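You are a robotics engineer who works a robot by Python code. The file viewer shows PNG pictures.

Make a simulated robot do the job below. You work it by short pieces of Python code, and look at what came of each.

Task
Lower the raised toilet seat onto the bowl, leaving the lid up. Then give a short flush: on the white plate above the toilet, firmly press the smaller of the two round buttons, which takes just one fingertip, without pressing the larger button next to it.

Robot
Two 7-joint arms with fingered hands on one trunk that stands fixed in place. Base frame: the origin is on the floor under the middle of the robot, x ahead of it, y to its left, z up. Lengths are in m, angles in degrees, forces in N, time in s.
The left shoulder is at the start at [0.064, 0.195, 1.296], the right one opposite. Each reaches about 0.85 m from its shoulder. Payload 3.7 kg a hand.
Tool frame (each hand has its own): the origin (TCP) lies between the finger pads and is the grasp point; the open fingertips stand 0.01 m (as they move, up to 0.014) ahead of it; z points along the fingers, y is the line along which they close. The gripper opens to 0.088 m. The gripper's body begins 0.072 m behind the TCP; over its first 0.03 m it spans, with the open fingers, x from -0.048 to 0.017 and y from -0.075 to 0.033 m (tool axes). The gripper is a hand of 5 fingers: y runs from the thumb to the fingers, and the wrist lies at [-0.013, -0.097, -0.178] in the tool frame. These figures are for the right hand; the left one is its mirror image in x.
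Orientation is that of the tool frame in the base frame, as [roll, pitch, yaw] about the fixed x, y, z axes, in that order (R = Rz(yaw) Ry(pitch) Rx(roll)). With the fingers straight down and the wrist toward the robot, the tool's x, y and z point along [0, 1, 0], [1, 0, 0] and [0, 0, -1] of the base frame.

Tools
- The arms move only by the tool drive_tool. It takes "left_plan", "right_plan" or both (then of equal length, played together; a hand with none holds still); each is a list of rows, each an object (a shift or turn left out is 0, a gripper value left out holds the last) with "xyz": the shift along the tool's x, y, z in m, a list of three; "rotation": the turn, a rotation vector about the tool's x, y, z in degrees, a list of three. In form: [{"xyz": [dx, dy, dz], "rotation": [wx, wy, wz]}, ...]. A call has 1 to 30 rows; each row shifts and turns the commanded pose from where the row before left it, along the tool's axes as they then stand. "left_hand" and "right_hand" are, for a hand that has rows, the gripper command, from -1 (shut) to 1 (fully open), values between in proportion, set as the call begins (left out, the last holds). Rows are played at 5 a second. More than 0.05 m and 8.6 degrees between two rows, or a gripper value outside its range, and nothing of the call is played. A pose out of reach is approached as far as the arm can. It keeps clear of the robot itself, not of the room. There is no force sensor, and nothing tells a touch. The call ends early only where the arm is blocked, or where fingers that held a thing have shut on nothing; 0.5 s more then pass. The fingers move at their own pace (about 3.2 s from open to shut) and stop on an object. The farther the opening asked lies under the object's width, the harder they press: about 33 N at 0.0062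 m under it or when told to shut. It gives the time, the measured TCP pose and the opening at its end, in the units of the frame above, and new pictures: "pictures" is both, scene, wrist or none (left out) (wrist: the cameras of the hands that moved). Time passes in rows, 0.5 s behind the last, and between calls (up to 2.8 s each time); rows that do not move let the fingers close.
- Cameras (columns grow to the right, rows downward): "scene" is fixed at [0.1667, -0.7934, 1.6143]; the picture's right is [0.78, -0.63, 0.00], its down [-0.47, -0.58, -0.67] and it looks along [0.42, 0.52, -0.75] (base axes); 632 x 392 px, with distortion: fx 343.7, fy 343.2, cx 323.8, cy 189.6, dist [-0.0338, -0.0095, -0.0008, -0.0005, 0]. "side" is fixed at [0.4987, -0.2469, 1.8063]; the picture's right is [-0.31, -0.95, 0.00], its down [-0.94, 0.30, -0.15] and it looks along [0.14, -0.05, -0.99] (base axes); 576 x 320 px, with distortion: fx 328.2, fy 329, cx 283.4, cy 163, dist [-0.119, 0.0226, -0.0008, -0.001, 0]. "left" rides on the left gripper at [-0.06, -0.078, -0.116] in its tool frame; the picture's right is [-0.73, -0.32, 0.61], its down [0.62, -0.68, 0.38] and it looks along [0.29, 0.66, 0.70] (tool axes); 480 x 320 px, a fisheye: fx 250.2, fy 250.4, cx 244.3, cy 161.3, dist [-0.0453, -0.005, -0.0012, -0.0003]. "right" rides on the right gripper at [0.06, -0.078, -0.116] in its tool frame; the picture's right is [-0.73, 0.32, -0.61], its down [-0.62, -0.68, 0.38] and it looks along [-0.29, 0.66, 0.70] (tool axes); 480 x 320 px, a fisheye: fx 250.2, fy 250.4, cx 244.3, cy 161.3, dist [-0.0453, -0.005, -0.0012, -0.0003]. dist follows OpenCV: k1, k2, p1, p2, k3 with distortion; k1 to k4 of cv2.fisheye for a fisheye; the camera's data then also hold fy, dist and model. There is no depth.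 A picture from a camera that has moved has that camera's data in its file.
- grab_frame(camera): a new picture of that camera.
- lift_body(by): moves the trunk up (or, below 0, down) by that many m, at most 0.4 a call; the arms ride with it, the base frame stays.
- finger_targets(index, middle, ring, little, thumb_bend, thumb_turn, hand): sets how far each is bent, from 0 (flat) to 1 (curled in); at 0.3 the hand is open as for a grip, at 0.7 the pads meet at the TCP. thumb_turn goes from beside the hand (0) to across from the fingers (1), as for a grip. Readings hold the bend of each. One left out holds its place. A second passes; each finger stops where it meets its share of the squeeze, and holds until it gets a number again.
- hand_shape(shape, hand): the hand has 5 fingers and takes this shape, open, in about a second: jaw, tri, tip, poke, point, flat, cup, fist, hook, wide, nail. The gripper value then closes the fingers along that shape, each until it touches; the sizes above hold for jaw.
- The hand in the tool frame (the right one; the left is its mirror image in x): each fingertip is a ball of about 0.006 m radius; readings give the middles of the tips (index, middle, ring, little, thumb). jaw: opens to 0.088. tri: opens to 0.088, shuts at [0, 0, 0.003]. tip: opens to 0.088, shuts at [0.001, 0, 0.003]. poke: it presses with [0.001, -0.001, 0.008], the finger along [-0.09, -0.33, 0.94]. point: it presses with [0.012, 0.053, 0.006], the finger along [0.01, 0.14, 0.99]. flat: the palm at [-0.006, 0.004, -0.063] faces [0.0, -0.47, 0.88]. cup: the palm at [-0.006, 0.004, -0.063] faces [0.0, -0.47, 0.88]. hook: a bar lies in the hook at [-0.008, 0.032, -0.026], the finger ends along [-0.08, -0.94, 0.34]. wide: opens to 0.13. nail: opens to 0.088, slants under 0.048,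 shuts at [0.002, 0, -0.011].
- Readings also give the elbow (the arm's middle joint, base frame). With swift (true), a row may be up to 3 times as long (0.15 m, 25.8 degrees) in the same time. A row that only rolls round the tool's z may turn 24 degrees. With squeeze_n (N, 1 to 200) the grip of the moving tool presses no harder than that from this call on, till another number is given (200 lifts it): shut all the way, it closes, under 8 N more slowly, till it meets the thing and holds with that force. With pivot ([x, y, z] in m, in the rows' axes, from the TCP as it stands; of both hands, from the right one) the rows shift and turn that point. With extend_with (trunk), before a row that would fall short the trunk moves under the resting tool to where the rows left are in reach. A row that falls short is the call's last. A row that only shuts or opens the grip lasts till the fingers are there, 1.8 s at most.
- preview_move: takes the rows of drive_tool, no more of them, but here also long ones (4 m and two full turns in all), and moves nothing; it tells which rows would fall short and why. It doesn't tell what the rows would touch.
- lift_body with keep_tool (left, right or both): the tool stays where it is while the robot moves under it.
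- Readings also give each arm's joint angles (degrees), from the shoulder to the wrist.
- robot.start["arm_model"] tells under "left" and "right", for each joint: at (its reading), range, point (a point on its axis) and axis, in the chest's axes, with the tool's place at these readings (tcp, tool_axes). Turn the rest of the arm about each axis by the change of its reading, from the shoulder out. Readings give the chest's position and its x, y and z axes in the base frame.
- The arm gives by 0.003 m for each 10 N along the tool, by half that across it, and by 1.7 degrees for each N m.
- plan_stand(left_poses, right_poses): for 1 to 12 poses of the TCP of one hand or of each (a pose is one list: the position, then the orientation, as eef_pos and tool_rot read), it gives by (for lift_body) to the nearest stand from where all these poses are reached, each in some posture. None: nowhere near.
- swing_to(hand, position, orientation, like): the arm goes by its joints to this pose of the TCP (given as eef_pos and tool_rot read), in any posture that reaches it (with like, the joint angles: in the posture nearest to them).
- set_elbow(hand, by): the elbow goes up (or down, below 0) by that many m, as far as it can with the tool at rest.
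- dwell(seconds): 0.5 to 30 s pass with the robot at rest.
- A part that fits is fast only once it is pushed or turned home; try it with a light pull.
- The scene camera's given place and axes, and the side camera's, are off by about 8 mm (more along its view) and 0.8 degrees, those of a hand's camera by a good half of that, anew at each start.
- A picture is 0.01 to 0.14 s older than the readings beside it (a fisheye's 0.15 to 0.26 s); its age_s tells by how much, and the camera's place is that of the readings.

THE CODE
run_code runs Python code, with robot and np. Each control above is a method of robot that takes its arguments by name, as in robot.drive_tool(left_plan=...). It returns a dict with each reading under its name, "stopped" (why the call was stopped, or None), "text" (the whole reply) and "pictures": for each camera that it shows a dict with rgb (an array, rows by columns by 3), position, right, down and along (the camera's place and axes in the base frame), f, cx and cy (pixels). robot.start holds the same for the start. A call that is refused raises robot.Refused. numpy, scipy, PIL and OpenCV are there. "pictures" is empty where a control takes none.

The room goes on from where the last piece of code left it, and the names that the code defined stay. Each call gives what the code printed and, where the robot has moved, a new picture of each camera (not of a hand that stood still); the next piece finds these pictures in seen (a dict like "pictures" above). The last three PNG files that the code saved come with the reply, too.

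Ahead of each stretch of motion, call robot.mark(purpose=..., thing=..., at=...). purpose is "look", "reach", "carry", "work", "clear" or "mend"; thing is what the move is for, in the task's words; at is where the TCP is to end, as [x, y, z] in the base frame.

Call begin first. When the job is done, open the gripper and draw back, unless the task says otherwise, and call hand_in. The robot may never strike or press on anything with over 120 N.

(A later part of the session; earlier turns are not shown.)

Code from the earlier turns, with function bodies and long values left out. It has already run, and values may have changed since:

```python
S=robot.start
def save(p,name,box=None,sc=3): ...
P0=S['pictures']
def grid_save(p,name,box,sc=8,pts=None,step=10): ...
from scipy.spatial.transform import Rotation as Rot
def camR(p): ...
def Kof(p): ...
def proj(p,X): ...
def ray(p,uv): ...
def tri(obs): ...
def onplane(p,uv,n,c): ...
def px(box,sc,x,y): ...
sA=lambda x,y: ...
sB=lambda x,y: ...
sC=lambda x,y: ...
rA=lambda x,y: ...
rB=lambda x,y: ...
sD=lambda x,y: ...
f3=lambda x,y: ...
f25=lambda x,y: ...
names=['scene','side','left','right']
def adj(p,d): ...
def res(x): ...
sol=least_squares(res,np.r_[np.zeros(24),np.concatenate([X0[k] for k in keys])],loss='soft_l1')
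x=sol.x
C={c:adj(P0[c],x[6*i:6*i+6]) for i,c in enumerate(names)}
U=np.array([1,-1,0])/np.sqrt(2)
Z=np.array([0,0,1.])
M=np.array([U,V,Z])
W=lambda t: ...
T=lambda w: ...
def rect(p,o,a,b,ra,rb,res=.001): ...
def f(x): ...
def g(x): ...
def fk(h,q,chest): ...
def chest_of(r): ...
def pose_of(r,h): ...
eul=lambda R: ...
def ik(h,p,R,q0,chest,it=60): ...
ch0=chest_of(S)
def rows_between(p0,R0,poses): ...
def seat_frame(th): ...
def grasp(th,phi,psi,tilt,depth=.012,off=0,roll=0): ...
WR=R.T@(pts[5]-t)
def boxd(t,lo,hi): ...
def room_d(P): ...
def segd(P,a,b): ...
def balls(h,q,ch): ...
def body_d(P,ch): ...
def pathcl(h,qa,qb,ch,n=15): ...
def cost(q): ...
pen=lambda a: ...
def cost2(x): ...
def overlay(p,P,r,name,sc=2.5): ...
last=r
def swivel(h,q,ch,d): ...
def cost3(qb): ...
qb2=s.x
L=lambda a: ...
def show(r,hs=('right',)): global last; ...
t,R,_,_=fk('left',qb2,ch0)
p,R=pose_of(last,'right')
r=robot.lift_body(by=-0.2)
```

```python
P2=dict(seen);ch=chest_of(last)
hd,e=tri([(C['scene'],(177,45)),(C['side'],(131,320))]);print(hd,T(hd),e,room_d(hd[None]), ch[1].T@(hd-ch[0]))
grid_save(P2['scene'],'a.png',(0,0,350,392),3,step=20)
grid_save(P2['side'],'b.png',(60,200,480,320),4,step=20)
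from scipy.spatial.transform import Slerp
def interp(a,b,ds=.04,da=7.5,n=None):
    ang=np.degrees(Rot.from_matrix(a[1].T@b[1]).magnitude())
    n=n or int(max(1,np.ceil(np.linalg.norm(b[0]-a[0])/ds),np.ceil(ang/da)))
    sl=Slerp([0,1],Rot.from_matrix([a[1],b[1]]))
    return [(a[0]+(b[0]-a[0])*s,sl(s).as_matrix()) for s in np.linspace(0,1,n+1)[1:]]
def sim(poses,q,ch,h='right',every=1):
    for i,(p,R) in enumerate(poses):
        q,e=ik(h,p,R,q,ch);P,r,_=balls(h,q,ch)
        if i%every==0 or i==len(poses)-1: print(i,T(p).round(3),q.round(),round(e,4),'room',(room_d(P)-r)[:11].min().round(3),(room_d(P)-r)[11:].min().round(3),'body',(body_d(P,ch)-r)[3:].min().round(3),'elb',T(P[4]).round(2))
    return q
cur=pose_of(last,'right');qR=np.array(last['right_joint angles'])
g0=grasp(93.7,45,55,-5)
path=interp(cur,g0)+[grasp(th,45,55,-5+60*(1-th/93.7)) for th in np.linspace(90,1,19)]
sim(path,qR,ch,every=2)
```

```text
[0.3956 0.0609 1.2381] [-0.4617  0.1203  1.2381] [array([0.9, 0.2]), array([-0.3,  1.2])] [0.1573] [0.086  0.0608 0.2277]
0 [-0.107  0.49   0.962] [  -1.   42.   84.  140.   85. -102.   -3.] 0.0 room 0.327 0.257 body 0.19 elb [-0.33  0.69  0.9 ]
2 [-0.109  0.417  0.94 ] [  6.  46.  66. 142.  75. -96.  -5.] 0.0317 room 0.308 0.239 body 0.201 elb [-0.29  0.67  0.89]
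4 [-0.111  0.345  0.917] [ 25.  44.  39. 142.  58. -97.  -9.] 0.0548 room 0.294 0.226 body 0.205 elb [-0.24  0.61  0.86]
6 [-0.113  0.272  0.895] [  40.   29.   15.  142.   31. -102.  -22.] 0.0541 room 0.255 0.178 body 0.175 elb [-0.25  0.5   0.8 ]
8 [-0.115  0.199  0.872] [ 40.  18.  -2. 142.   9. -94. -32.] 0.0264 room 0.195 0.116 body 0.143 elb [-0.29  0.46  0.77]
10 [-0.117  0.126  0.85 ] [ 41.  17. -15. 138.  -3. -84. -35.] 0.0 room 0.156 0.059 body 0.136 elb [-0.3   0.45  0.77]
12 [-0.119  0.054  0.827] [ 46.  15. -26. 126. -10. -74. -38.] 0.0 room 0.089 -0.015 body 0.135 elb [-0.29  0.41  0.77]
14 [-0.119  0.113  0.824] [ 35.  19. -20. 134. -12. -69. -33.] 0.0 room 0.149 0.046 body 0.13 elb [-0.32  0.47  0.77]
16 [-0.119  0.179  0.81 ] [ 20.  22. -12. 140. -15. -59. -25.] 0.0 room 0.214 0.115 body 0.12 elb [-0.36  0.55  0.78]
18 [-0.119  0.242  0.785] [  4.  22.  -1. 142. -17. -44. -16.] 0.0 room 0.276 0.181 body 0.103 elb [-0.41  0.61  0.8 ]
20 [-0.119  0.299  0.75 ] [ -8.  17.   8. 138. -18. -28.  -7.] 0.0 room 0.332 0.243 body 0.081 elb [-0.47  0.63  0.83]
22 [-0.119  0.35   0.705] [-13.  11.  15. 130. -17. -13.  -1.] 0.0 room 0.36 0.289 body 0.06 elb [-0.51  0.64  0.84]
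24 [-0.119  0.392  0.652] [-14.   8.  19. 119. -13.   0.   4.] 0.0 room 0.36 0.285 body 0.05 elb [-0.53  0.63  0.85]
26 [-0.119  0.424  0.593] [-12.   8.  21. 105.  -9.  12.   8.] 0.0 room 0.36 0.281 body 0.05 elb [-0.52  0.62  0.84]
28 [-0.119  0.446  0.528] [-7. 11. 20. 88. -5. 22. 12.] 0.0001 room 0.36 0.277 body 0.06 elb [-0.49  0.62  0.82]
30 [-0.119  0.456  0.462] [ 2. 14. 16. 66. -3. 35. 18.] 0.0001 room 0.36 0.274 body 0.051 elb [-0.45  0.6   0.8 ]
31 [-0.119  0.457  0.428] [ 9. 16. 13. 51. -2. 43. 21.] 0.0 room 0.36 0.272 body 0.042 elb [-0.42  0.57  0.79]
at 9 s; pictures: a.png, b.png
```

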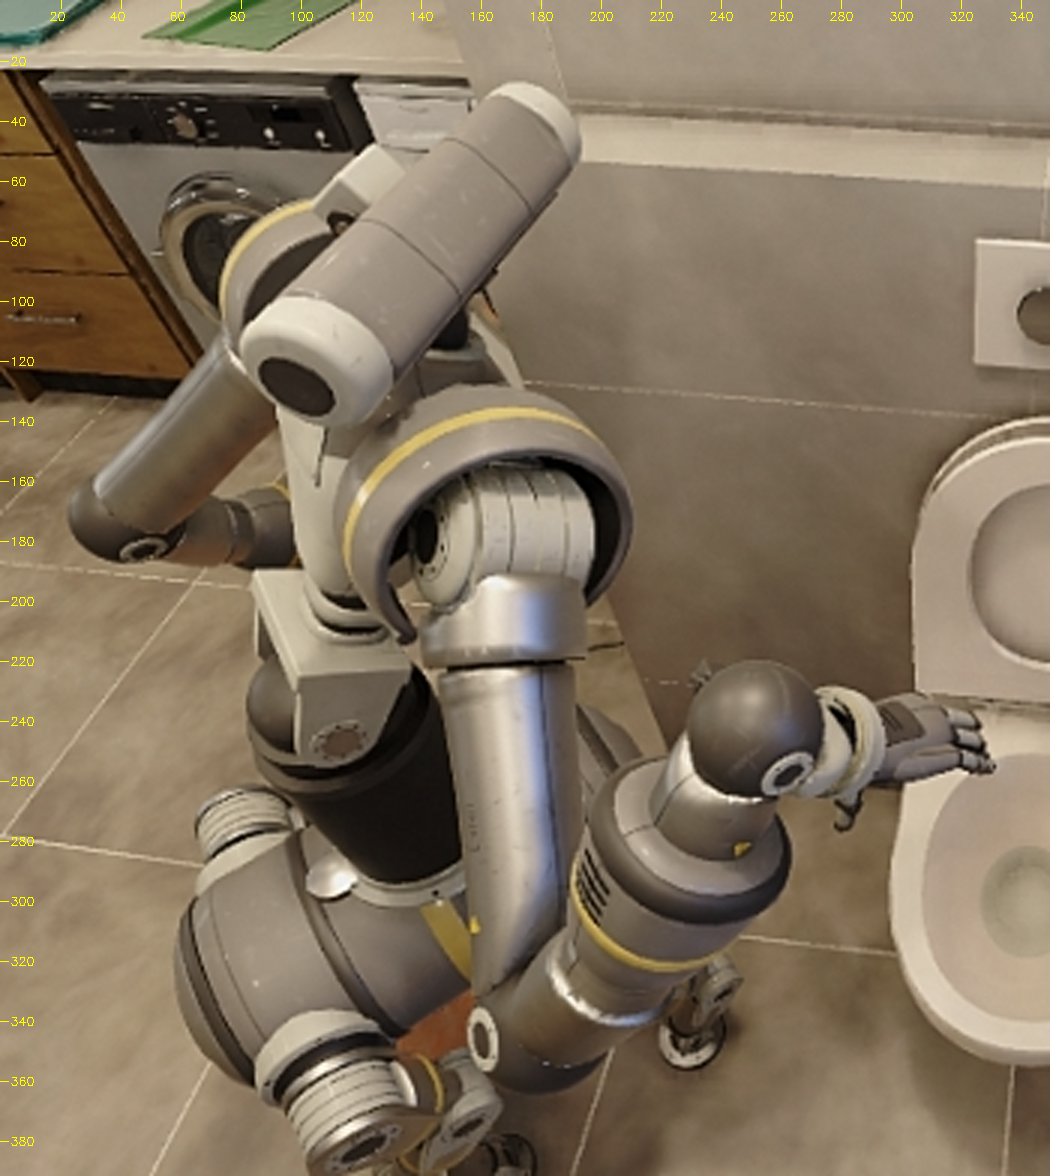

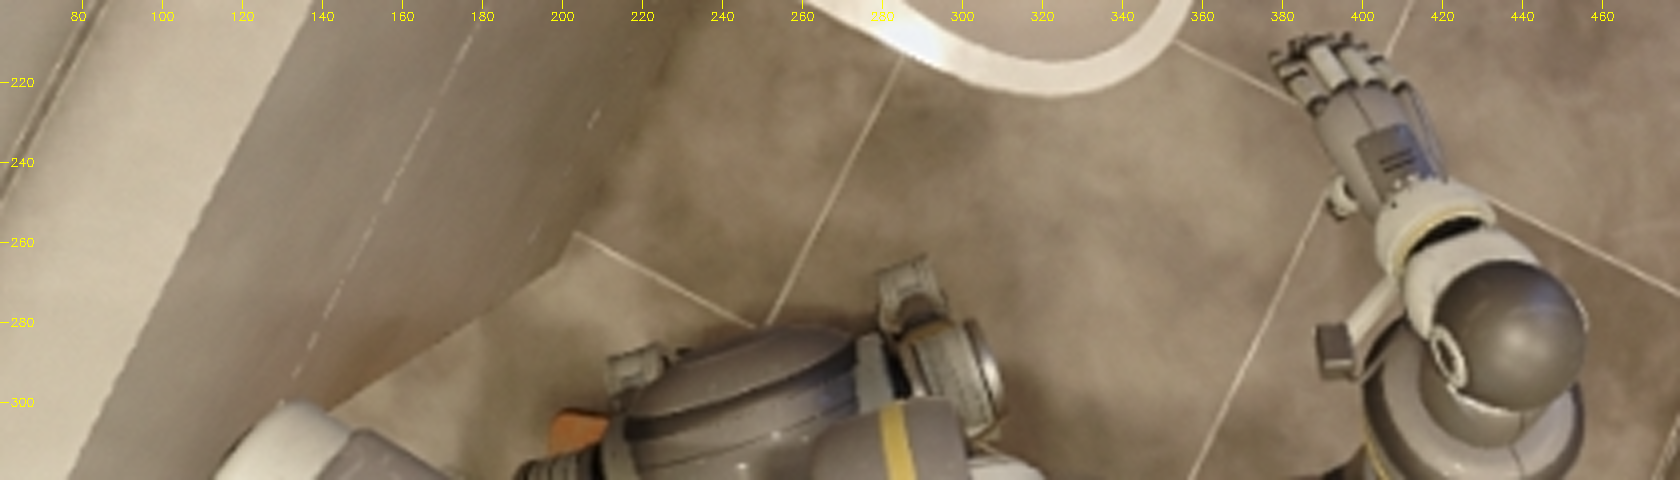

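```python
robot.mark(purpose='reach',thing='toilet seat',at=L(grasp(93.7,45,50,5)[0]))
r=robot.finger_targets(index=.22,middle=.22,ring=.22,little=.22,thumb_bend=.76,hand='right');show(r)
```

```text
t 10.2 stopped None
right_eef_pos: [0.3599, -0.4771, 0.9722]
right_tool_rot: [179.8, -0.1, 89.9]
right_opening: 0.0417
right_shape: fingers
right_bend: [0.22, 0.22, 0.22, 0.22, 0.76, 0.98]
right_fingertips: [[0.0061, 0.0589, -0.0022], [-0.0092, 0.061, 0.001], [-0.0243, 0.0604, -0.0023], [-0.0377, 0.0532, -0.019], [0.0061, 0.0027, -0.0016]]
right_joint angles: [-2.3, 42.7, 89.7, 134.0, 88.9, -106.4, -3.3]
right_elbow: [0.0826, -0.4414, 0.9044]
trunk travel left (down, up): [-0.113, 0.303]
chest position: [0.1974, 0.0001, 1.0971]
chest axes: [[0.829, 0.0, -0.5592], [0.0, 1.0, 0.0], [0.5592, 0.0, 0.829]]
right T tcp [-0.1064  0.526   0.9722] tips [[-0.069, 0.4801, 0.9746], [-0.0567, 0.4895, 0.9714], [-0.0465, 0.5006, 0.9747], [-0.0421, 0.5152, 0.9913], [-0.1088, 0.5198, 0.9738]]
clear [0.36  0.447 0.524 0.518 0.493 0.46  0.413 0.384 0.364 0.346 0.319 0.291 0.261 0.254 0.35  0.399]
at 10 s; pictures: scene, right, side
```

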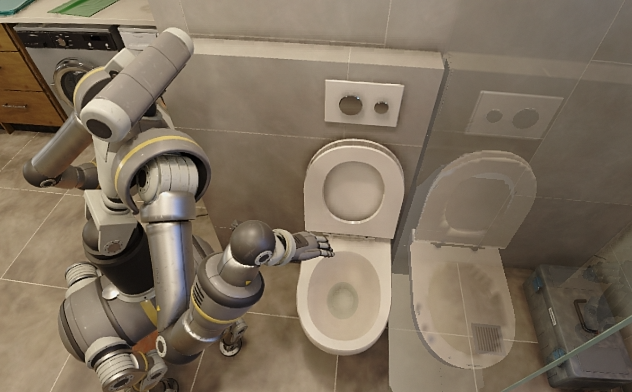

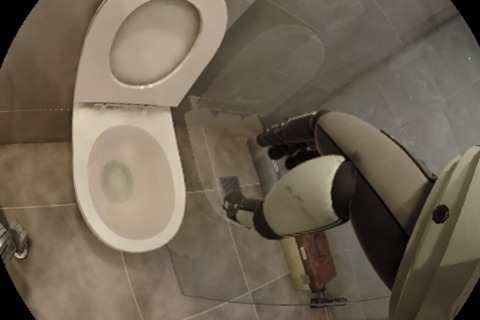

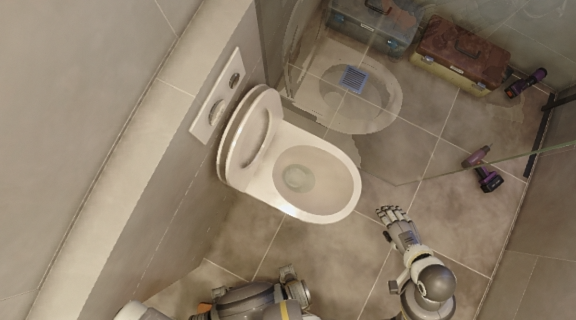

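```python
DC={c:x[6*i:6*i+6] for i,c in enumerate(names)} if len(x)>24 else None
DC={c:sol.x[6*i:6*i+6] for i,c in enumerate(names)}
R0t=pose_of(S,'right')[1]
def cal(pics,r=None):
    out={}
    for c,p in pics.items():
        if c in('scene','side'): out[c]=adj(p,DC[c])
        elif c=='right':
            A=camR(p)@camR(P0['right']).T;out[c]=adj(p,np.r_[A@DC[c][:3],A@DC[c][3:]])
    return out
Q=cal(seen);p,R=pose_of(last,'right');tips=p+np.array(last['right_fingertips'])@R.T
grid_save(Q['scene'],'a.png',(250,205,350,295),10,[(proj(Q['scene'],tips),(255,0,0))])
grid_save(Q['side'],'b.png',(360,195,450,285),10,[(proj(Q['side'],tips),(255,0,0))])
grid_save(Q['right'],'c.png',(180,60,420,320),4,[(proj(Q['right'],tips),(255,0,0))])
```

```text
at 10 s; pictures: a.png, b.png, c.png
```

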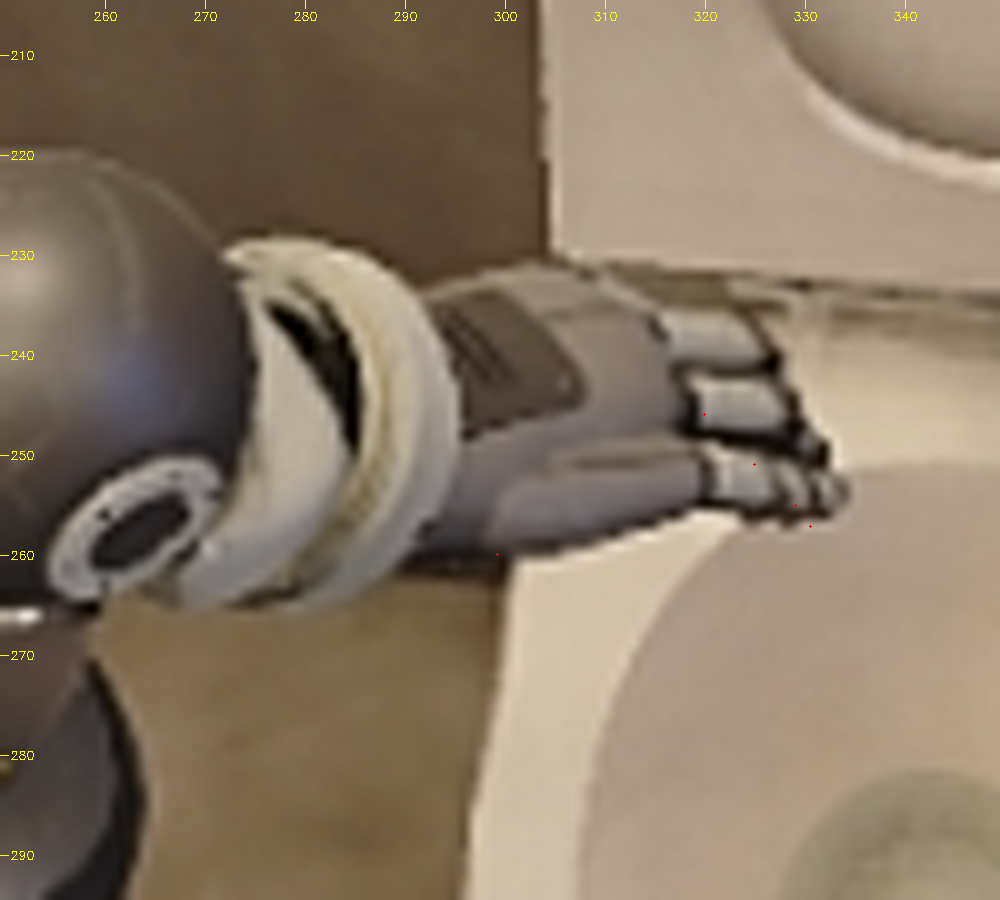

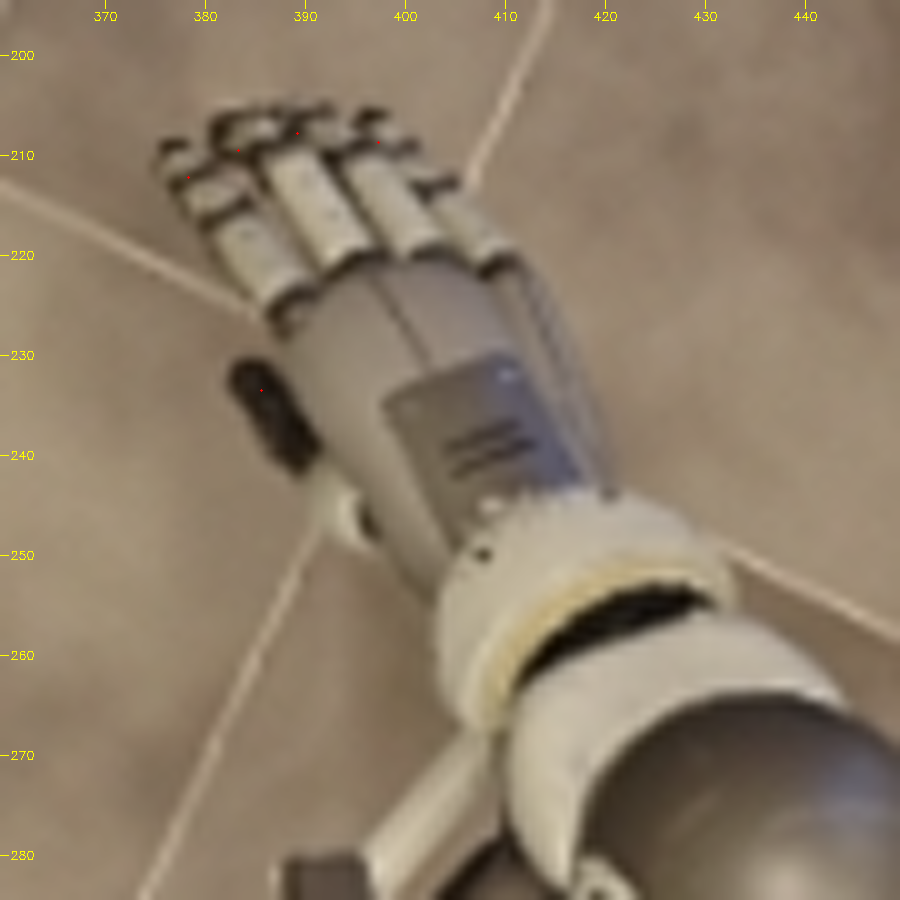

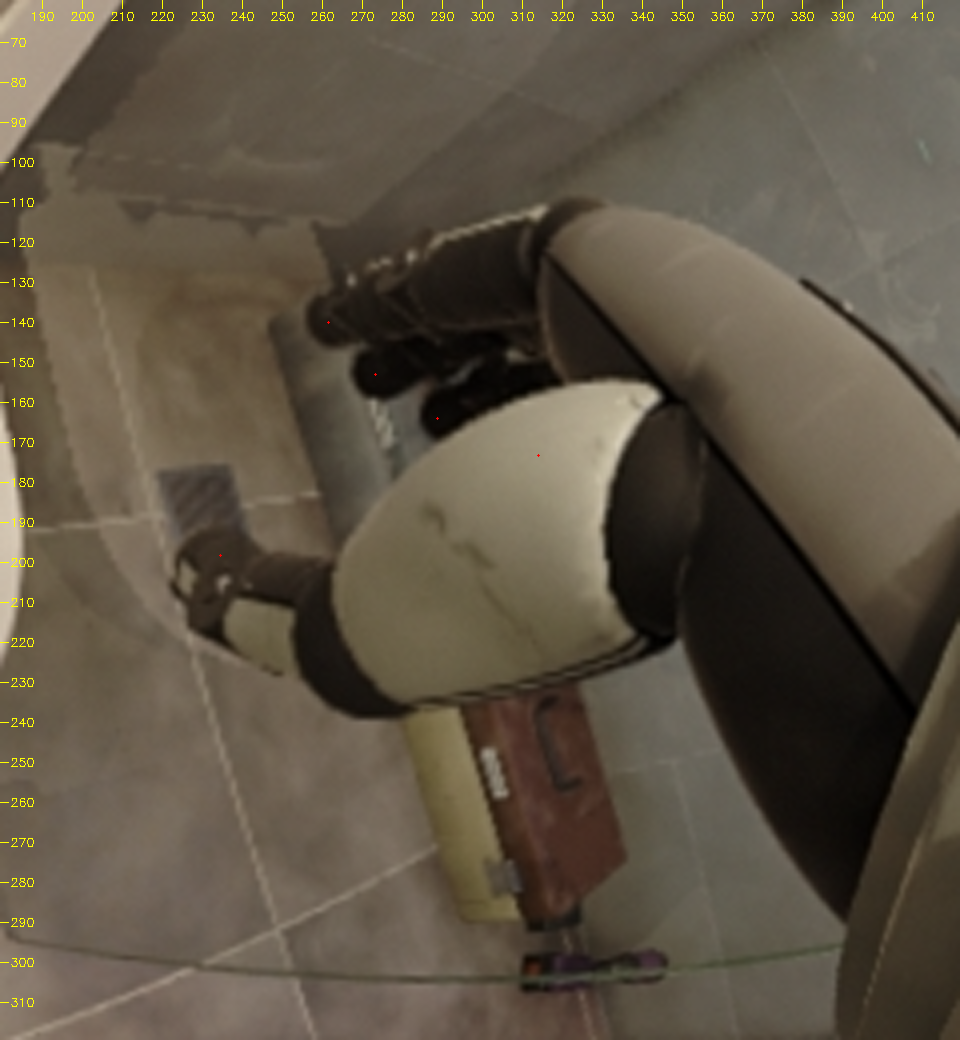

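```python
xx=R[:,0]
print((onplane(Q['right'],[(261.5,140),(272,137),(285,135),(300,131),(318,126)],xx,xx@p+.006)-p)@R)
print((onplane(Q['right'],[(234.5,198.5),(234,206),(250,213),(268,215)],xx,xx@p+.008)-p)@R)
TIPS=np.array(last['right_fingertips'])
def seat_coords(th,P):
    o,er,en=seat_frame(th);d=np.atleast_2d(P)-o;u=d@U;rr=d@er;n=d@en
    ph=np.radians(np.linspace(-90,90,721));E=np.c_[-.181*np.sin(ph),.247+.216*np.cos(ph)]
    dist=np.linalg.norm(np.c_[u,rr][:,None]-E[None],axis=2).min(1)*np.sign(1-np.hypot(u/.181,(rr-.247)/.216))
    return np.c_[dist,n]
def hold(th,phi,psi,tilt,depth,n,pt,roll=0):
    p,R=grasp(th,phi,psi,tilt,depth,n+.014,roll);return p-R@pt,R
print('seat faces n',seat_coords(93.7,W([[0,.055,.898],[0,.043,.898],[0,.020,.898]])))
# check outline near the grip
ph=np.radians(np.linspace(-90,90,37));o,er,en=seat_frame(93.7)
outl=lambda th,n:(lambda o,er,en:o-.181*np.sin(ph)[:,None]*U+(.247+.216*np.cos(ph))[:,None]*er+n*en)(*seat_frame(th))
grid_save(Q['scene'],'a.png',(295,130,410,245),9,[(proj(Q['scene'],outl(93.7,-.02)),(255,0,0)),(proj(Q['scene'],outl(93.7,-.008)),(0,0,255))])
grid_save(Q['side'],'b.png',(200,75,300,200),9,[(proj(Q['side'],outl(93.7,-.02)),(255,0,0)),(proj(Q['side'],outl(93.7,-.008)),(0,0,255)),(proj(Q['side'],outl(96.2,-.005)),(0,160,0))])
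grid_save(C['left'],'c.png',(330,70,420,240),7,[(proj(C['left'],outl(93.7,-.02)),(255,0,0)),(proj(C['left'],outl(93.7,-.008)),(0,0,255)),(proj(C['left'],outl(96.2,-.005)),(0,160,0))])
```

```text
[[ 0.006   0.0593 -0.0019]
 [ 0.006   0.0529 -0.0158]
 [ 0.006   0.0438 -0.0313]
 [ 0.006   0.0371 -0.0457]
 [ 0.006   0.0306 -0.0602]]
[[ 0.008  -0.0003 -0.0057]
 [ 0.008  -0.0071 -0.0092]
 [ 0.008  -0.0176 -0.0287]
 [ 0.008  -0.023  -0.0435]]
seat faces n [[ 0.0003 -0.0199]
 [-0.0005 -0.0079]
 [-0.0019  0.015 ]]
at 10 s; pictures: a.png, b.png, c.png
```

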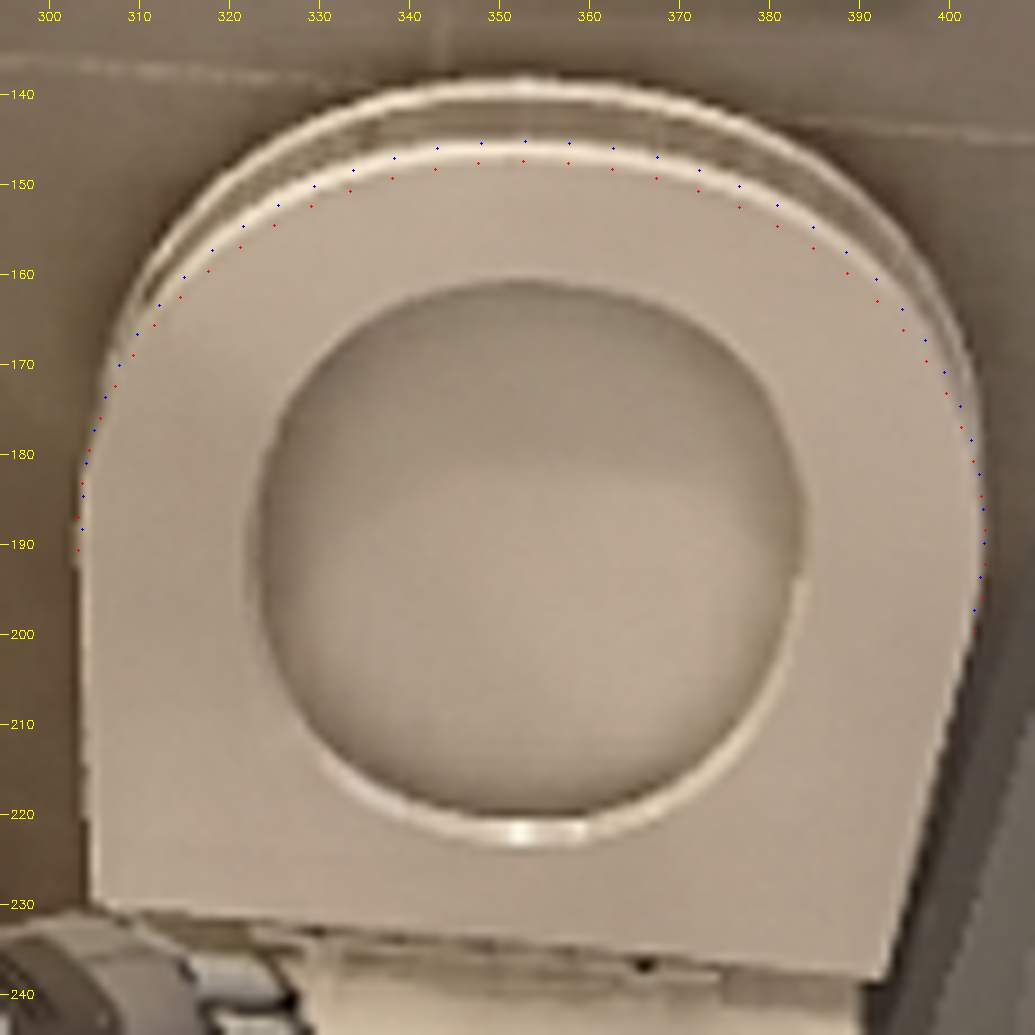

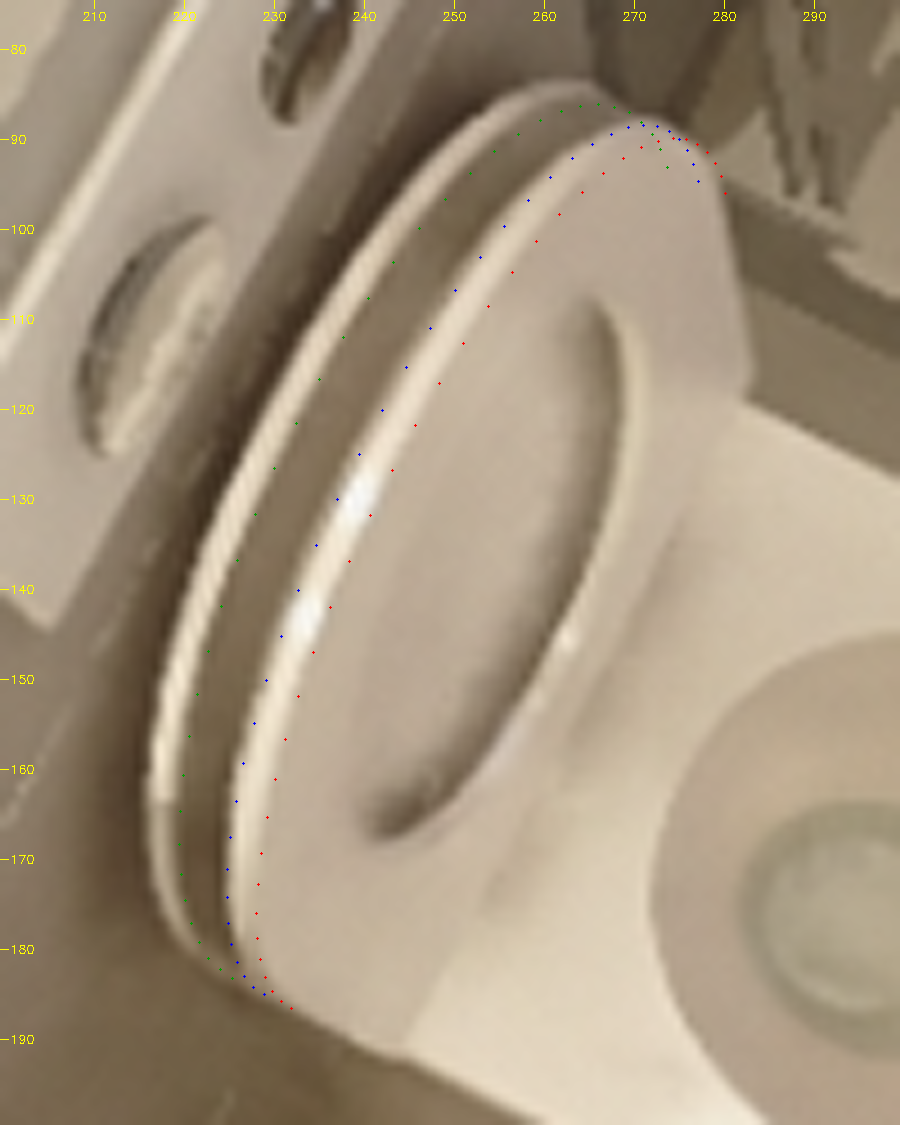

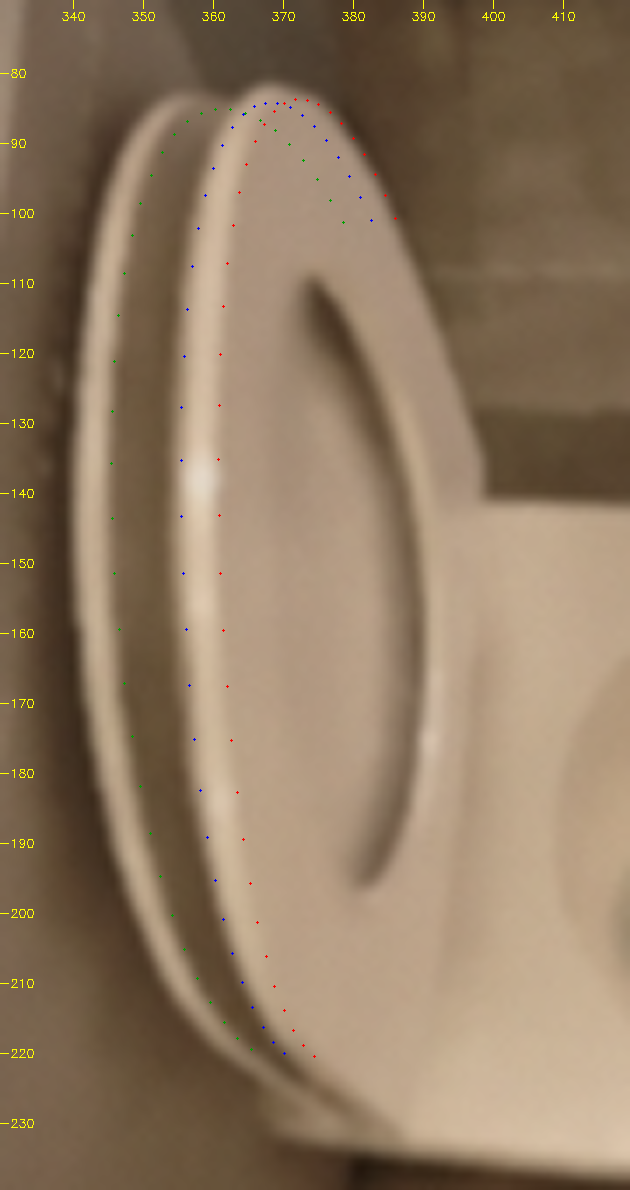

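```python
MID=TIPS[1];THB=TIPS[4]
def bez(a,b,ctrl,n,ease=True):
    P=np.array([a[0]]+list(ctrl)+[b[0]]);sl=Slerp([0,1],Rot.from_matrix([a[1],b[1]]))
    def B(s):
        Q_=P.copy()
        while len(Q_)>1:Q_=Q_[:-1]*(1-s)+Q_[1:]*s
        return Q_[0]
    ss=np.linspace(0,1,200);pts=np.array([B(s) for s in ss]);al=np.r_[0,np.cumsum(np.linalg.norm(np.diff(pts,axis=0),axis=1))];al/=al[-1]
    w=np.ones(n)
    if ease: w[0]=.5;w[-1]=.35;w[-2]=.7
    f=np.minimum(np.cumsum(w)/w.sum(),1)
    return [(B(np.interp(s,al,ss)),sl(s).as_matrix()) for s in f]
cur=pose_of(last,'right');qR=np.array(last['right_joint angles'])
pre=hold(93.7,41,50,2,-.02,.002,MID)
print(T(pre[0]),seat_coords(93.7,pre[0]+TIPS@pre[1].T))
app=bez(cur,pre,[W([.07,.33,.95]),W([-.15,.15,.90])],18)
ins=hold(93.7,41,50,2,.017,.0045,MID);print(seat_coords(93.7,ins[0]+TIPS@ins[1].T))
def arc(th):
    tilt=np.interp(th,[0,15,30,50,70,90],[55,47,35,17,6,2]);psi=np.interp(th,[0,25,60,90],[58,50,46,50])
    return hold(th,45.5,psi,tilt,.018,-.027,THB)
A=[arc(th) for th in np.linspace(86,2,22)]
sim(app+[ins]+A,qR,ch,every=2)
print(robot.preview_move(right_plan=rows_between(*cur,app[1::3]+[pre,ins]+A))['text'])
print(min(seat_coords(93.7,p+TIPS@R.T)[:,0].max()*-1 for p,R in app[-4:]))
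```

```text
[-0.1415  0.0968  0.8568] [[-0.0228  0.    ]
 [-0.02    0.002 ]
 [-0.0249  0.0015]
 [-0.0437 -0.0051]
 [-0.0241 -0.0562]]
[[ 0.0141  0.0025]
 [ 0.017   0.0045]
 [ 0.012   0.004 ]
 [-0.007  -0.0026]
 [ 0.0128 -0.0537]]
0 [-0.097  0.515  0.971] [  -2.   44.   87.  134.   87. -104.   -4.] 0.0 room 0.312 0.245 body 0.194 elb [-0.32  0.7   0.91]
2 [-0.064  0.466  0.965] [ -1.  49.  76. 135.  80. -96.  -4.] 0.0 room 0.287 0.215 body 0.21 elb [-0.29  0.7   0.92]
4 [-0.043  0.412  0.956] [ -0.  56.  65. 137.  72. -87.  -2.] 0.0 room 0.275 0.199 body 0.225 elb [-0.26  0.69  0.94]
6 [-0.038  0.354  0.945] [  0.  65.  53. 139.  63. -79.   4.] 0.0001 room 0.277 0.198 body 0.24 elb [-0.23  0.69  0.98]
8 [-0.047  0.298  0.933] [  1.  78.  40. 142.  53. -72.  15.] 0.0001 room 0.291 0.212 body 0.232 elb [-0.18  0.67  1.03]
10 [-0.067  0.244  0.919] [ -2. 100.  30. 142.  42. -64.  35.] 0.0063 room 0.235 0.159 body 0.218 elb [-0.13  0.61  1.13]
12 [-0.094  0.194  0.903] [-14. 120.  34. 142.  32. -65.  52.] 0.0074 room 0.19 0.109 body 0.196 elb [-0.1   0.52  1.19]
14 [-0.122  0.146  0.885] [-24. 135.  39. 141.  27. -73.  60.] 0.0 room 0.162 0.074 body 0.168 elb [-0.09  0.43  1.2 ]
16 [-0.141  0.105  0.863] [-33. 145.  44. 136.  25. -78.  59.] 0.0 room 0.124 0.036 body 0.16 elb [-0.1   0.36  1.18]
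18 [-0.115  0.096  0.831] [-39. 143.  43. 130.  19. -75.  56.] 0.0 room 0.115 0.027 body 0.183 elb [-0.09  0.37  1.15]
20 [-0.11   0.149  0.818] [-42. 131.  37. 138.  -3. -77.  64.] 0.0 room 0.184 0.083 body 0.183 elb [-0.08  0.44  1.12]
22 [-0.11   0.201  0.802] [-45. 119.  30. 141. -21. -75.  69.] 0.0001 room 0.245 0.138 body 0.19 elb [-0.08  0.51  1.09]
24 [-0.11   0.251  0.78 ] [-49. 108.  24. 140. -38. -72.  76.] 0.0 room 0.271 0.191 body 0.202 elb [-0.11  0.57  1.07]
26 [-0.11   0.297  0.75 ] [-54. 101.  21. 136. -52. -70.  87.] 0.0001 room 0.292 0.24 body 0.216 elb [-0.13  0.61  1.06]
28 [-0.111  0.339  0.715] [-64. 103.  20. 129. -62. -78. 101.] 0.0 room 0.291 0.285 body 0.204 elb [-0.13  0.6   1.05]
30 [-0.111  0.376  0.674] [ -64.  125.    0.  122.  -52. -102.  125.] 0.0076 room 0.251 0.279 body 0.177 elb [-0.09  0.49  1.03]
32 [-0.111  0.406  0.629] [-64. 115.   4. 116. -59. -93. 126.] 0.0595 room 0.265 0.252 body 0.186 elb [-0.1   0.55  1.04]
34 [-0.112  0.43   0.58 ] [-64. 115.   1. 112. -57. -90. 136.] 0.0891 room 0.265 0.232 body 0.191 elb [-0.1   0.55  1.04]
36 [-0.112  0.447  0.528] [-64. 115.   1. 108. -54. -85. 145.] 0.1285 room 0.266 0.214 body 0.2 elb [-0.1   0.55  1.04]
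38 [-0.113  0.457  0.474] [-64. 115.   1. 104. -53. -84. 150.] 0.1936 room 0.266 0.185 body 0.22 elb [-0.1   0.55  1.04]
40 [-0.113  0.459  0.419] [-64. 115.   3.  99. -57. -88. 148.] 0.2981 room 0.266 0.157 body 0.247 elb [-0.1   0.55  1.04]
right hand would fall short: row 21, 22, 23, 24, 25, 26, 27, 28, 29, 30 (row 21: joint 1 at its end (1 is at the shoulder); short by 0.027 m and 3.0 degrees; another posture of the arm reaches the last pose; with extend_with the robot looks for a place from which the rows are in reach)
right fingertips at the last pose, as now bent (base frame): [[0.448, -0.429, 0.454], [0.449, -0.444, 0.453], [0.442, -0.458, 0.456], [0.425, -0.468, 0.466], [0.404, -0.42, 0.421]]
0.02
at 10 s; pictures: scene, side
```

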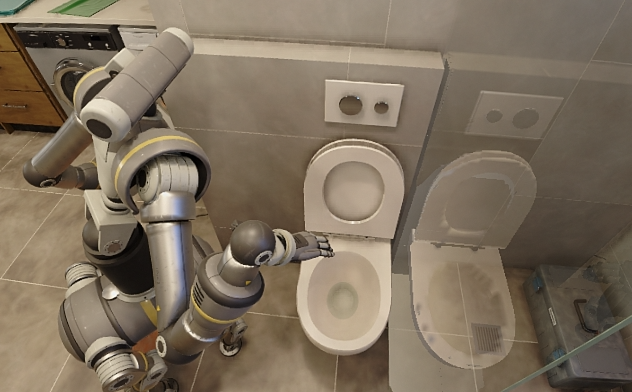

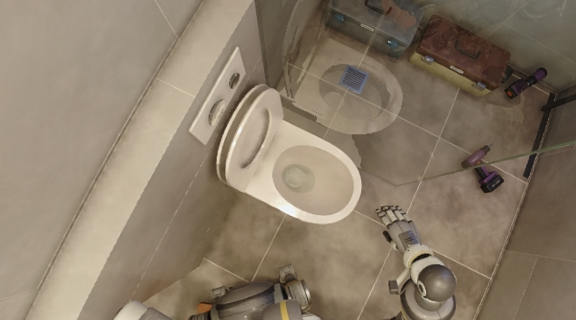

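```python
qp,e=ik('right',*pre,[46,18,-24,126,-10,-74,-38],ch);print(qp.round(),e)
n=14;w=np.ones(n);w[0]=.5;w[-1]=.35;w[-2]=.7;f=np.cumsum(w)/w.sum()
app=[fk('right',qR+(qp-qR)*s,ch)[:2] for s in f]
d0=cur[0]-fk('right',qR,ch)[0];print(d0)
app=[(p+d0*(1-s),Rot.from_matrix(R).as_matrix()) for (p,R),s in zip(app,f)];app[-1]=pre
rows=rows_between(*cur,app);print([(round(np.linalg.norm(a['xyz']),3),round(np.linalg.norm(a['rotation']),1)) for a in rows])
for p,R in app[-6:]:print(seat_coords(93.7,p+TIPS@R.T).round(3).tolist())
sim(app+[ins]+A,qR,ch,every=2)
print(robot.preview_move(right_plan=rows_between(*cur,app+[ins]+A[1::2]))['text'])
```

```text
[ 48.  13. -25. 135. -11. -93. -38.] 6.3476050923699495e-06
[ 0.0002  0.0002 -0.0006]
[(np.float64(0.02), np.float64(1.0)), (np.float64(0.04), np.float64(2.1)), (np.float64(0.04), np.float64(2.6)), (np.float64(0.04), np.float64(3.3)), (np.float64(0.04), np.float64(4.1)), (np.float64(0.041), np.float64(4.9)), (np.float64(0.041), np.float64(5.7)), (np.float64(0.043), np.float64(6.4)), (np.float64(0.044), np.float64(7.2)), (np.float64(0.046), np.float64(7.9)), (np.float64(0.049), np.float64(8.5)), (np.float64(0.051), np.float64(9.1)), (np.float64(0.037), np.float64(6.7)), (np.float64(0.019), np.float64(3.5))]
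[[0.094, -0.17], [0.104, -0.174], [0.106, -0.178], [0.09, -0.186], [0.077, -0.223]]
[[0.077, -0.125], [0.086, -0.127], [0.087, -0.13], [0.071, -0.137], [0.063, -0.179]]
[[0.052, -0.081], [0.059, -0.082], [0.059, -0.084], [0.042, -0.09], [0.042, -0.136]]
[[0.019, -0.04], [0.025, -0.039], [0.022, -0.04], [0.005, -0.046], [0.014, -0.095]]
[[-0.008, -0.013], [-0.004, -0.011], [-0.008, -0.012], [-0.027, -0.018], [-0.011, -0.069]]
[[-0.023, 0.0], [-0.02, 0.002], [-0.025, 0.002], [-0.044, -0.005], [-0.024, -0.056]]
0 [-0.099  0.521  0.955] [  -3.   42.   86.  134.   85. -104.   -5.] 0.0 room 0.311 0.246 body 0.188 elb [-0.33  0.7   0.9 ]
2 [-0.075  0.486  0.887] [ -3.  40.  69. 134.  73. -95.  -7.] 0.0 room 0.285 0.224 body 0.183 elb [-0.34  0.69  0.89]
4 [-0.064  0.43   0.832] [ -1.  44.  50. 134.  60. -86.  -5.] 0.0001 room 0.273 0.215 body 0.191 elb [-0.32  0.69  0.89]
6 [-0.063  0.356  0.797] [  6.  52.  27. 134.  47. -79.   1.] 0.0002 room 0.279 0.22 body 0.212 elb [-0.26  0.67  0.9 ]
8 [-0.074  0.27   0.788] [ 29.  58.  -5. 135.  33. -80.   6.] 0.0 room 0.25 0.208 body 0.224 elb [-0.2   0.62  0.9 ]
10 [-0.098  0.181  0.808] [ 50.  47. -28. 135.  18. -89.  -1.] 0.0001 room 0.173 0.115 body 0.191 elb [-0.18  0.53  0.87]
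12 [-0.133  0.11   0.847] [ 62.  37. -43. 135.   4. -95.  -9.] 0.0 room 0.126 0.042 body 0.157 elb [-0.17  0.45  0.85]
14 [-0.115  0.096  0.831] [ 62.  38. -45. 130.   1. -88. -10.] 0.0 room 0.115 0.027 body 0.172 elb [-0.17  0.46  0.85]
16 [-0.11   0.149  0.818] [ 47.  50. -38. 138.  -4. -73.   3.] 0.0001 room 0.184 0.083 body 0.172 elb [-0.19  0.55  0.87]
18 [-0.11   0.201  0.802] [ 30.  61. -30. 141. -14. -60.  19.] 0.0002 room 0.245 0.138 body 0.179 elb [-0.2   0.62  0.91]
20 [-0.11   0.251  0.78 ] [  8.  69. -18. 140. -30. -50.  42.] 0.0002 room 0.3 0.19 body 0.191 elb [-0.22  0.67  0.96]
22 [-0.11   0.297  0.75 ] [-13.  69.  -6. 136. -49. -45.  62.] 0.0001 room 0.349 0.24 body 0.201 elb [-0.24  0.7   0.98]
24 [-0.111  0.339  0.715] [-22.  59.  -1. 129. -68. -38.  80.] 0.0001 room 0.36 0.285 body 0.204 elb [-0.29  0.72  0.97]
26 [-0.111  0.376  0.674] [-22.  53.  -1. 121. -81. -36.  95.] 0.0001 room 0.36 0.282 body 0.17 elb [-0.33  0.72  0.95]
28 [-0.111  0.406  0.629] [-20.  50.  -5. 112. -91. -37. 111.] 0.0001 room 0.36 0.278 body 0.139 elb [-0.34  0.72  0.93]
30 [-0.112  0.43   0.58 ] [-15.  48. -11. 100. -99. -39. 126.] 0.0001 room 0.36 0.275 body 0.113 elb [-0.34  0.71  0.91]
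32 [-0.112  0.447  0.528] [  -7.   45.  -18.   87. -105.  -42.  140.] 0.0001 room 0.36 0.271 body 0.092 elb [-0.34  0.69  0.88]
34 [-0.113  0.457  0.474] [   3.   41.  -26.   71. -112.  -47.  156.] 0.0001 room 0.36 0.269 body 0.08 elb [-0.34  0.66  0.85]
36 [-0.113  0.459  0.419] [ 26.  41. -68.  49. -90. -65. 170.] 0.0034 room 0.36 0.267 body 0.073 elb [-0.29  0.59  0.82]
every row is in reach
right fingertips at the last pose, as now bent (base frame): [[0.449, -0.428, 0.453], [0.449, -0.444, 0.453], [0.443, -0.458, 0.456], [0.425, -0.468, 0.465], [0.404, -0.42, 0.421]]
at 10 s; pictures: scene, side
```

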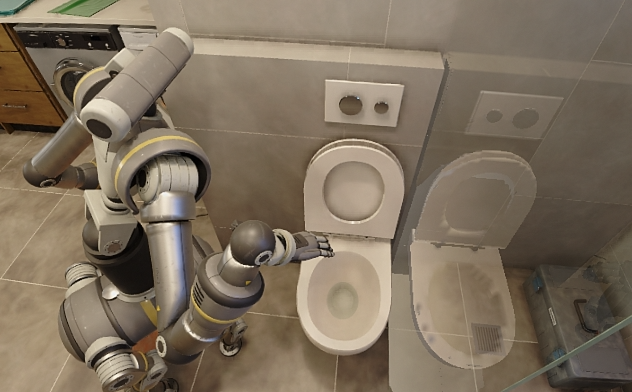

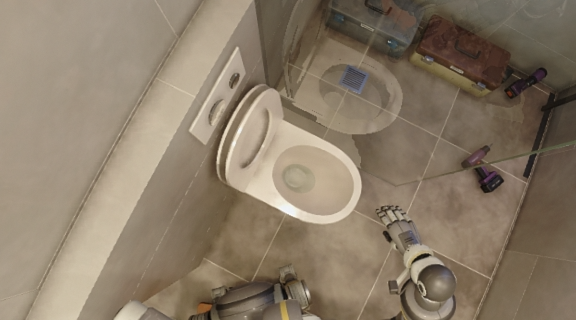

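```python
n=17;w=np.ones(n);w[0]=.6;w[-1]=.3;w[-2]=.55;w[-3]=.8;f=np.cumsum(w)/w.sum()
outw=-U*.7+Z*.7
app=[]
for s in f:
    p,R=fk('right',qR+(qp-qR)*s,ch)[:2]
    b=np.interp(s,[0,.62,.72,.82,.89,.95,1],[0,0,.008,.028,.034,.019,0])
    app.append((p+d0*(1-s)+b*outw,Rot.from_matrix(R).as_matrix()))
app[-1]=pre
rows=rows_between(*cur,app);mx=np.max([(np.linalg.norm(a['xyz']),np.linalg.norm(a['rotation'])) for a in rows],axis=0);print(mx)
for p,R in app[-6:]:print(seat_coords(93.7,p+TIPS@R.T).round(3).tolist())
sim(app,qR,ch,every=2)
pv=robot.preview_move(right_plan=rows_between(*cur,app+[ins]+A[1::2]))['text'];print(pv)
cl=min(np.hypot(np.minimum(c[:,0],0),np.minimum(c[:,1]+.02,0)).min() for c in [seat_coords(93.7,p+TIPS@R.T) for p,R in app[-6:]]);print(cl)
def go(poses,**k):
    global cmd
    r=robot.drive_tool(right_plan=rows_between(*cmd,poses),**k);cmd=poses[-1];show(r)
    p,R=pose_of(r,'right');print('err T',M@(p-cmd[0]),Rot.from_matrix(cmd[1].T@R).as_rotvec(degrees=True));return r
if pv.startswith('every') and cl>.017 and mx[0]<.05 and mx[1]<8.6:
    cmd=cur
    robot.mark(purpose='reach',thing='toilet seat',at=L(ins[0]))
    r=go(app)
```

```text
[0.0462 7.4016]
[[0.06, -0.124], [0.069, -0.126], [0.07, -0.129], [0.054, -0.136], [0.046, -0.178]]
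[[0.028, -0.088], [0.035, -0.089], [0.035, -0.091], [0.019, -0.097], [0.017, -0.143]]
[[-0.003, -0.053], [0.003, -0.053], [0.001, -0.054], [-0.016, -0.061], [-0.01, -0.109]]
[[-0.014, -0.027], [-0.009, -0.025], [-0.013, -0.026], [-0.031, -0.033], [-0.018, -0.083]]
[[-0.019, -0.009], [-0.016, -0.007], [-0.02, -0.008], [-0.039, -0.015], [-0.022, -0.065]]
[[-0.023, 0.0], [-0.02, 0.002], [-0.025, 0.002], [-0.044, -0.005], [-0.024, -0.056]]
0 [-0.099  0.521  0.955] [  -3.   42.   86.  134.   86. -104.   -5.] 0.0 room 0.311 0.246 body 0.188 elb [-0.33  0.7   0.9 ]
2 [-0.079  0.494  0.899] [ -3.  40.  72. 134.  75. -96.  -7.] 0.0 room 0.289 0.227 body 0.183 elb [-0.34  0.69  0.89]
4 [-0.067  0.452  0.85 ] [ -3.  42.  57. 134.  65. -89.  -6.] 0.0 room 0.276 0.217 body 0.187 elb [-0.33  0.69  0.89]
6 [-0.062  0.397  0.812] [  1.  47.  40. 134.  54. -82.  -3.] 0.0001 room 0.274 0.216 body 0.2 elb [-0.3   0.68  0.9 ]
8 [-0.065  0.332  0.791] [ 11.  55.  19. 134.  43. -78.   3.] 0.0002 room 0.284 0.224 body 0.218 elb [-0.25  0.66  0.91]
10 [-0.08   0.26   0.793] [ 32.  57.  -8. 136.  32. -82.   6.] 0.0001 room 0.24 0.198 body 0.217 elb [-0.2   0.61  0.9 ]
12 [-0.116  0.187  0.826] [ 51.  47. -28. 139.  19. -94.   1.] 0.0001 room 0.182 0.121 body 0.177 elb [-0.18  0.53  0.87]
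14 [-0.139  0.124  0.852] [ 62.  38. -42. 137.   7. -98.  -6.] 0.0 room 0.137 0.056 body 0.154 elb [-0.17  0.46  0.85]
16 [-0.141  0.097  0.857] [ 65.  35. -47. 135.   1. -96.  -9.] 0.0 room 0.116 0.028 body 0.151 elb [-0.17  0.44  0.85]
every row is in reach
right fingertips at the last pose, as now bent (base frame): [[0.449, -0.429, 0.454], [0.449, -0.444, 0.453], [0.442, -0.458, 0.456], [0.425, -0.468, 0.466], [0.404, -0.42, 0.421]]
0.010852236150586544
at 10 s; pictures: scene, side
```

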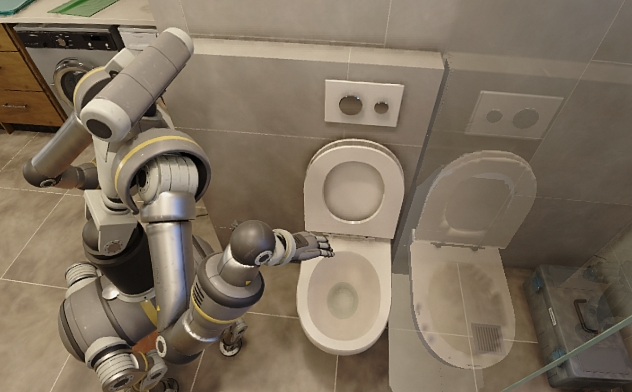

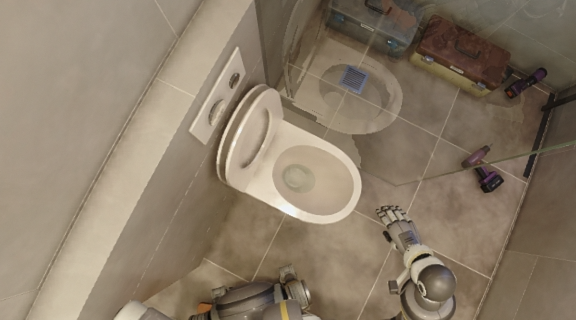

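```python
outw=-U*.85+Z*.5
app=[]
for s in f:
    p,R=fk('right',qR+(qp-qR)*s,ch)[:2]
    b=np.interp(s,[0,.6,.72,.82,.89,.945,1],[0,0,.012,.036,.045,.034,0])
    app.append((p+d0*(1-s)+b*outw,Rot.from_matrix(R).as_matrix()))
app[-1]=pre
rows=rows_between(*cur,app);mx=np.max([(np.linalg.norm(a['xyz']),np.linalg.norm(a['rotation'])) for a in rows],axis=0);print(mx)
pv=robot.preview_move(right_plan=rows_between(*cur,app+[ins]+A[1::2]))['text'];print(pv)
cl=min(np.hypot(np.minimum(c[:,0],0),np.minimum(c[:,1]+.02,0)).min() for c in [seat_coords(93.7,p+TIPS@R.T) for p,R in app[-6:]]);print(cl)
if pv.startswith('every') and cl>.017 and mx[0]<.05 and mx[1]<8.6:
    cmd=cur
    robot.mark(purpose='reach',thing='toilet seat',at=L(ins[0]))
    r=go(app)
```

```text
[0.0477 7.4016]
every row is in reach
right fingertips at the last pose, as now bent (base frame): [[0.448, -0.429, 0.454], [0.449, -0.444, 0.453], [0.442, -0.458, 0.456], [0.425, -0.468, 0.466], [0.404, -0.42, 0.421]]
0.02
t 14.1 stopped None
right_eef_pos: [0.6379, -0.1489, 0.8539]
right_tool_rot: [-171.4, 49.9, 140.2]
right_opening: 0.041
right_shape: fingers
right_bend: [0.22, 0.22, 0.22, 0.22, 0.76, 0.98]
right_fingertips: [[0.0061, 0.0589, -0.0022], [-0.0092, 0.061, 0.001], [-0.0243, 0.0604, -0.0023], [-0.0377, 0.0532, -0.019], [0.0061, 0.0027, -0.0016]]
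right_joint angles: [66.3, 36.1, -48.6, 134.8, 1.6, -96.0, -8.0]
right_elbow: [0.3829, -0.3734, 0.8578]
right joints allow a turn about the tool's z of: [160.0, -240.0]
trunk travel left (down, up): [-0.113, 0.303]
chest position: [0.1971, 0.0, 1.0973]
chest axes: [[0.8295, 0.0001, -0.5585], [-0.0001, 1.0, 0.0001], [0.5585, -0.0001, 0.8295]]
right T tcp [-0.1419  0.0974  0.8539] tips [[-0.1461, 0.0389, 0.845], [-0.1338, 0.0362, 0.8544], [-0.1266, 0.0357, 0.8681], [-0.131, 0.0407, 0.8897], [-0.147, 0.0949, 0.85]]
clear [0.36  0.382 0.393 0.391 0.33  0.333 0.269 0.23  0.196 0.149 0.116 0.08  0.038 0.028 0.145 0.154]
err T [-0.0005  0.0006 -0.0029] [ 0.2417 -0.1152 -0.5057]
at 14 s; pictures: scene, right, side
```

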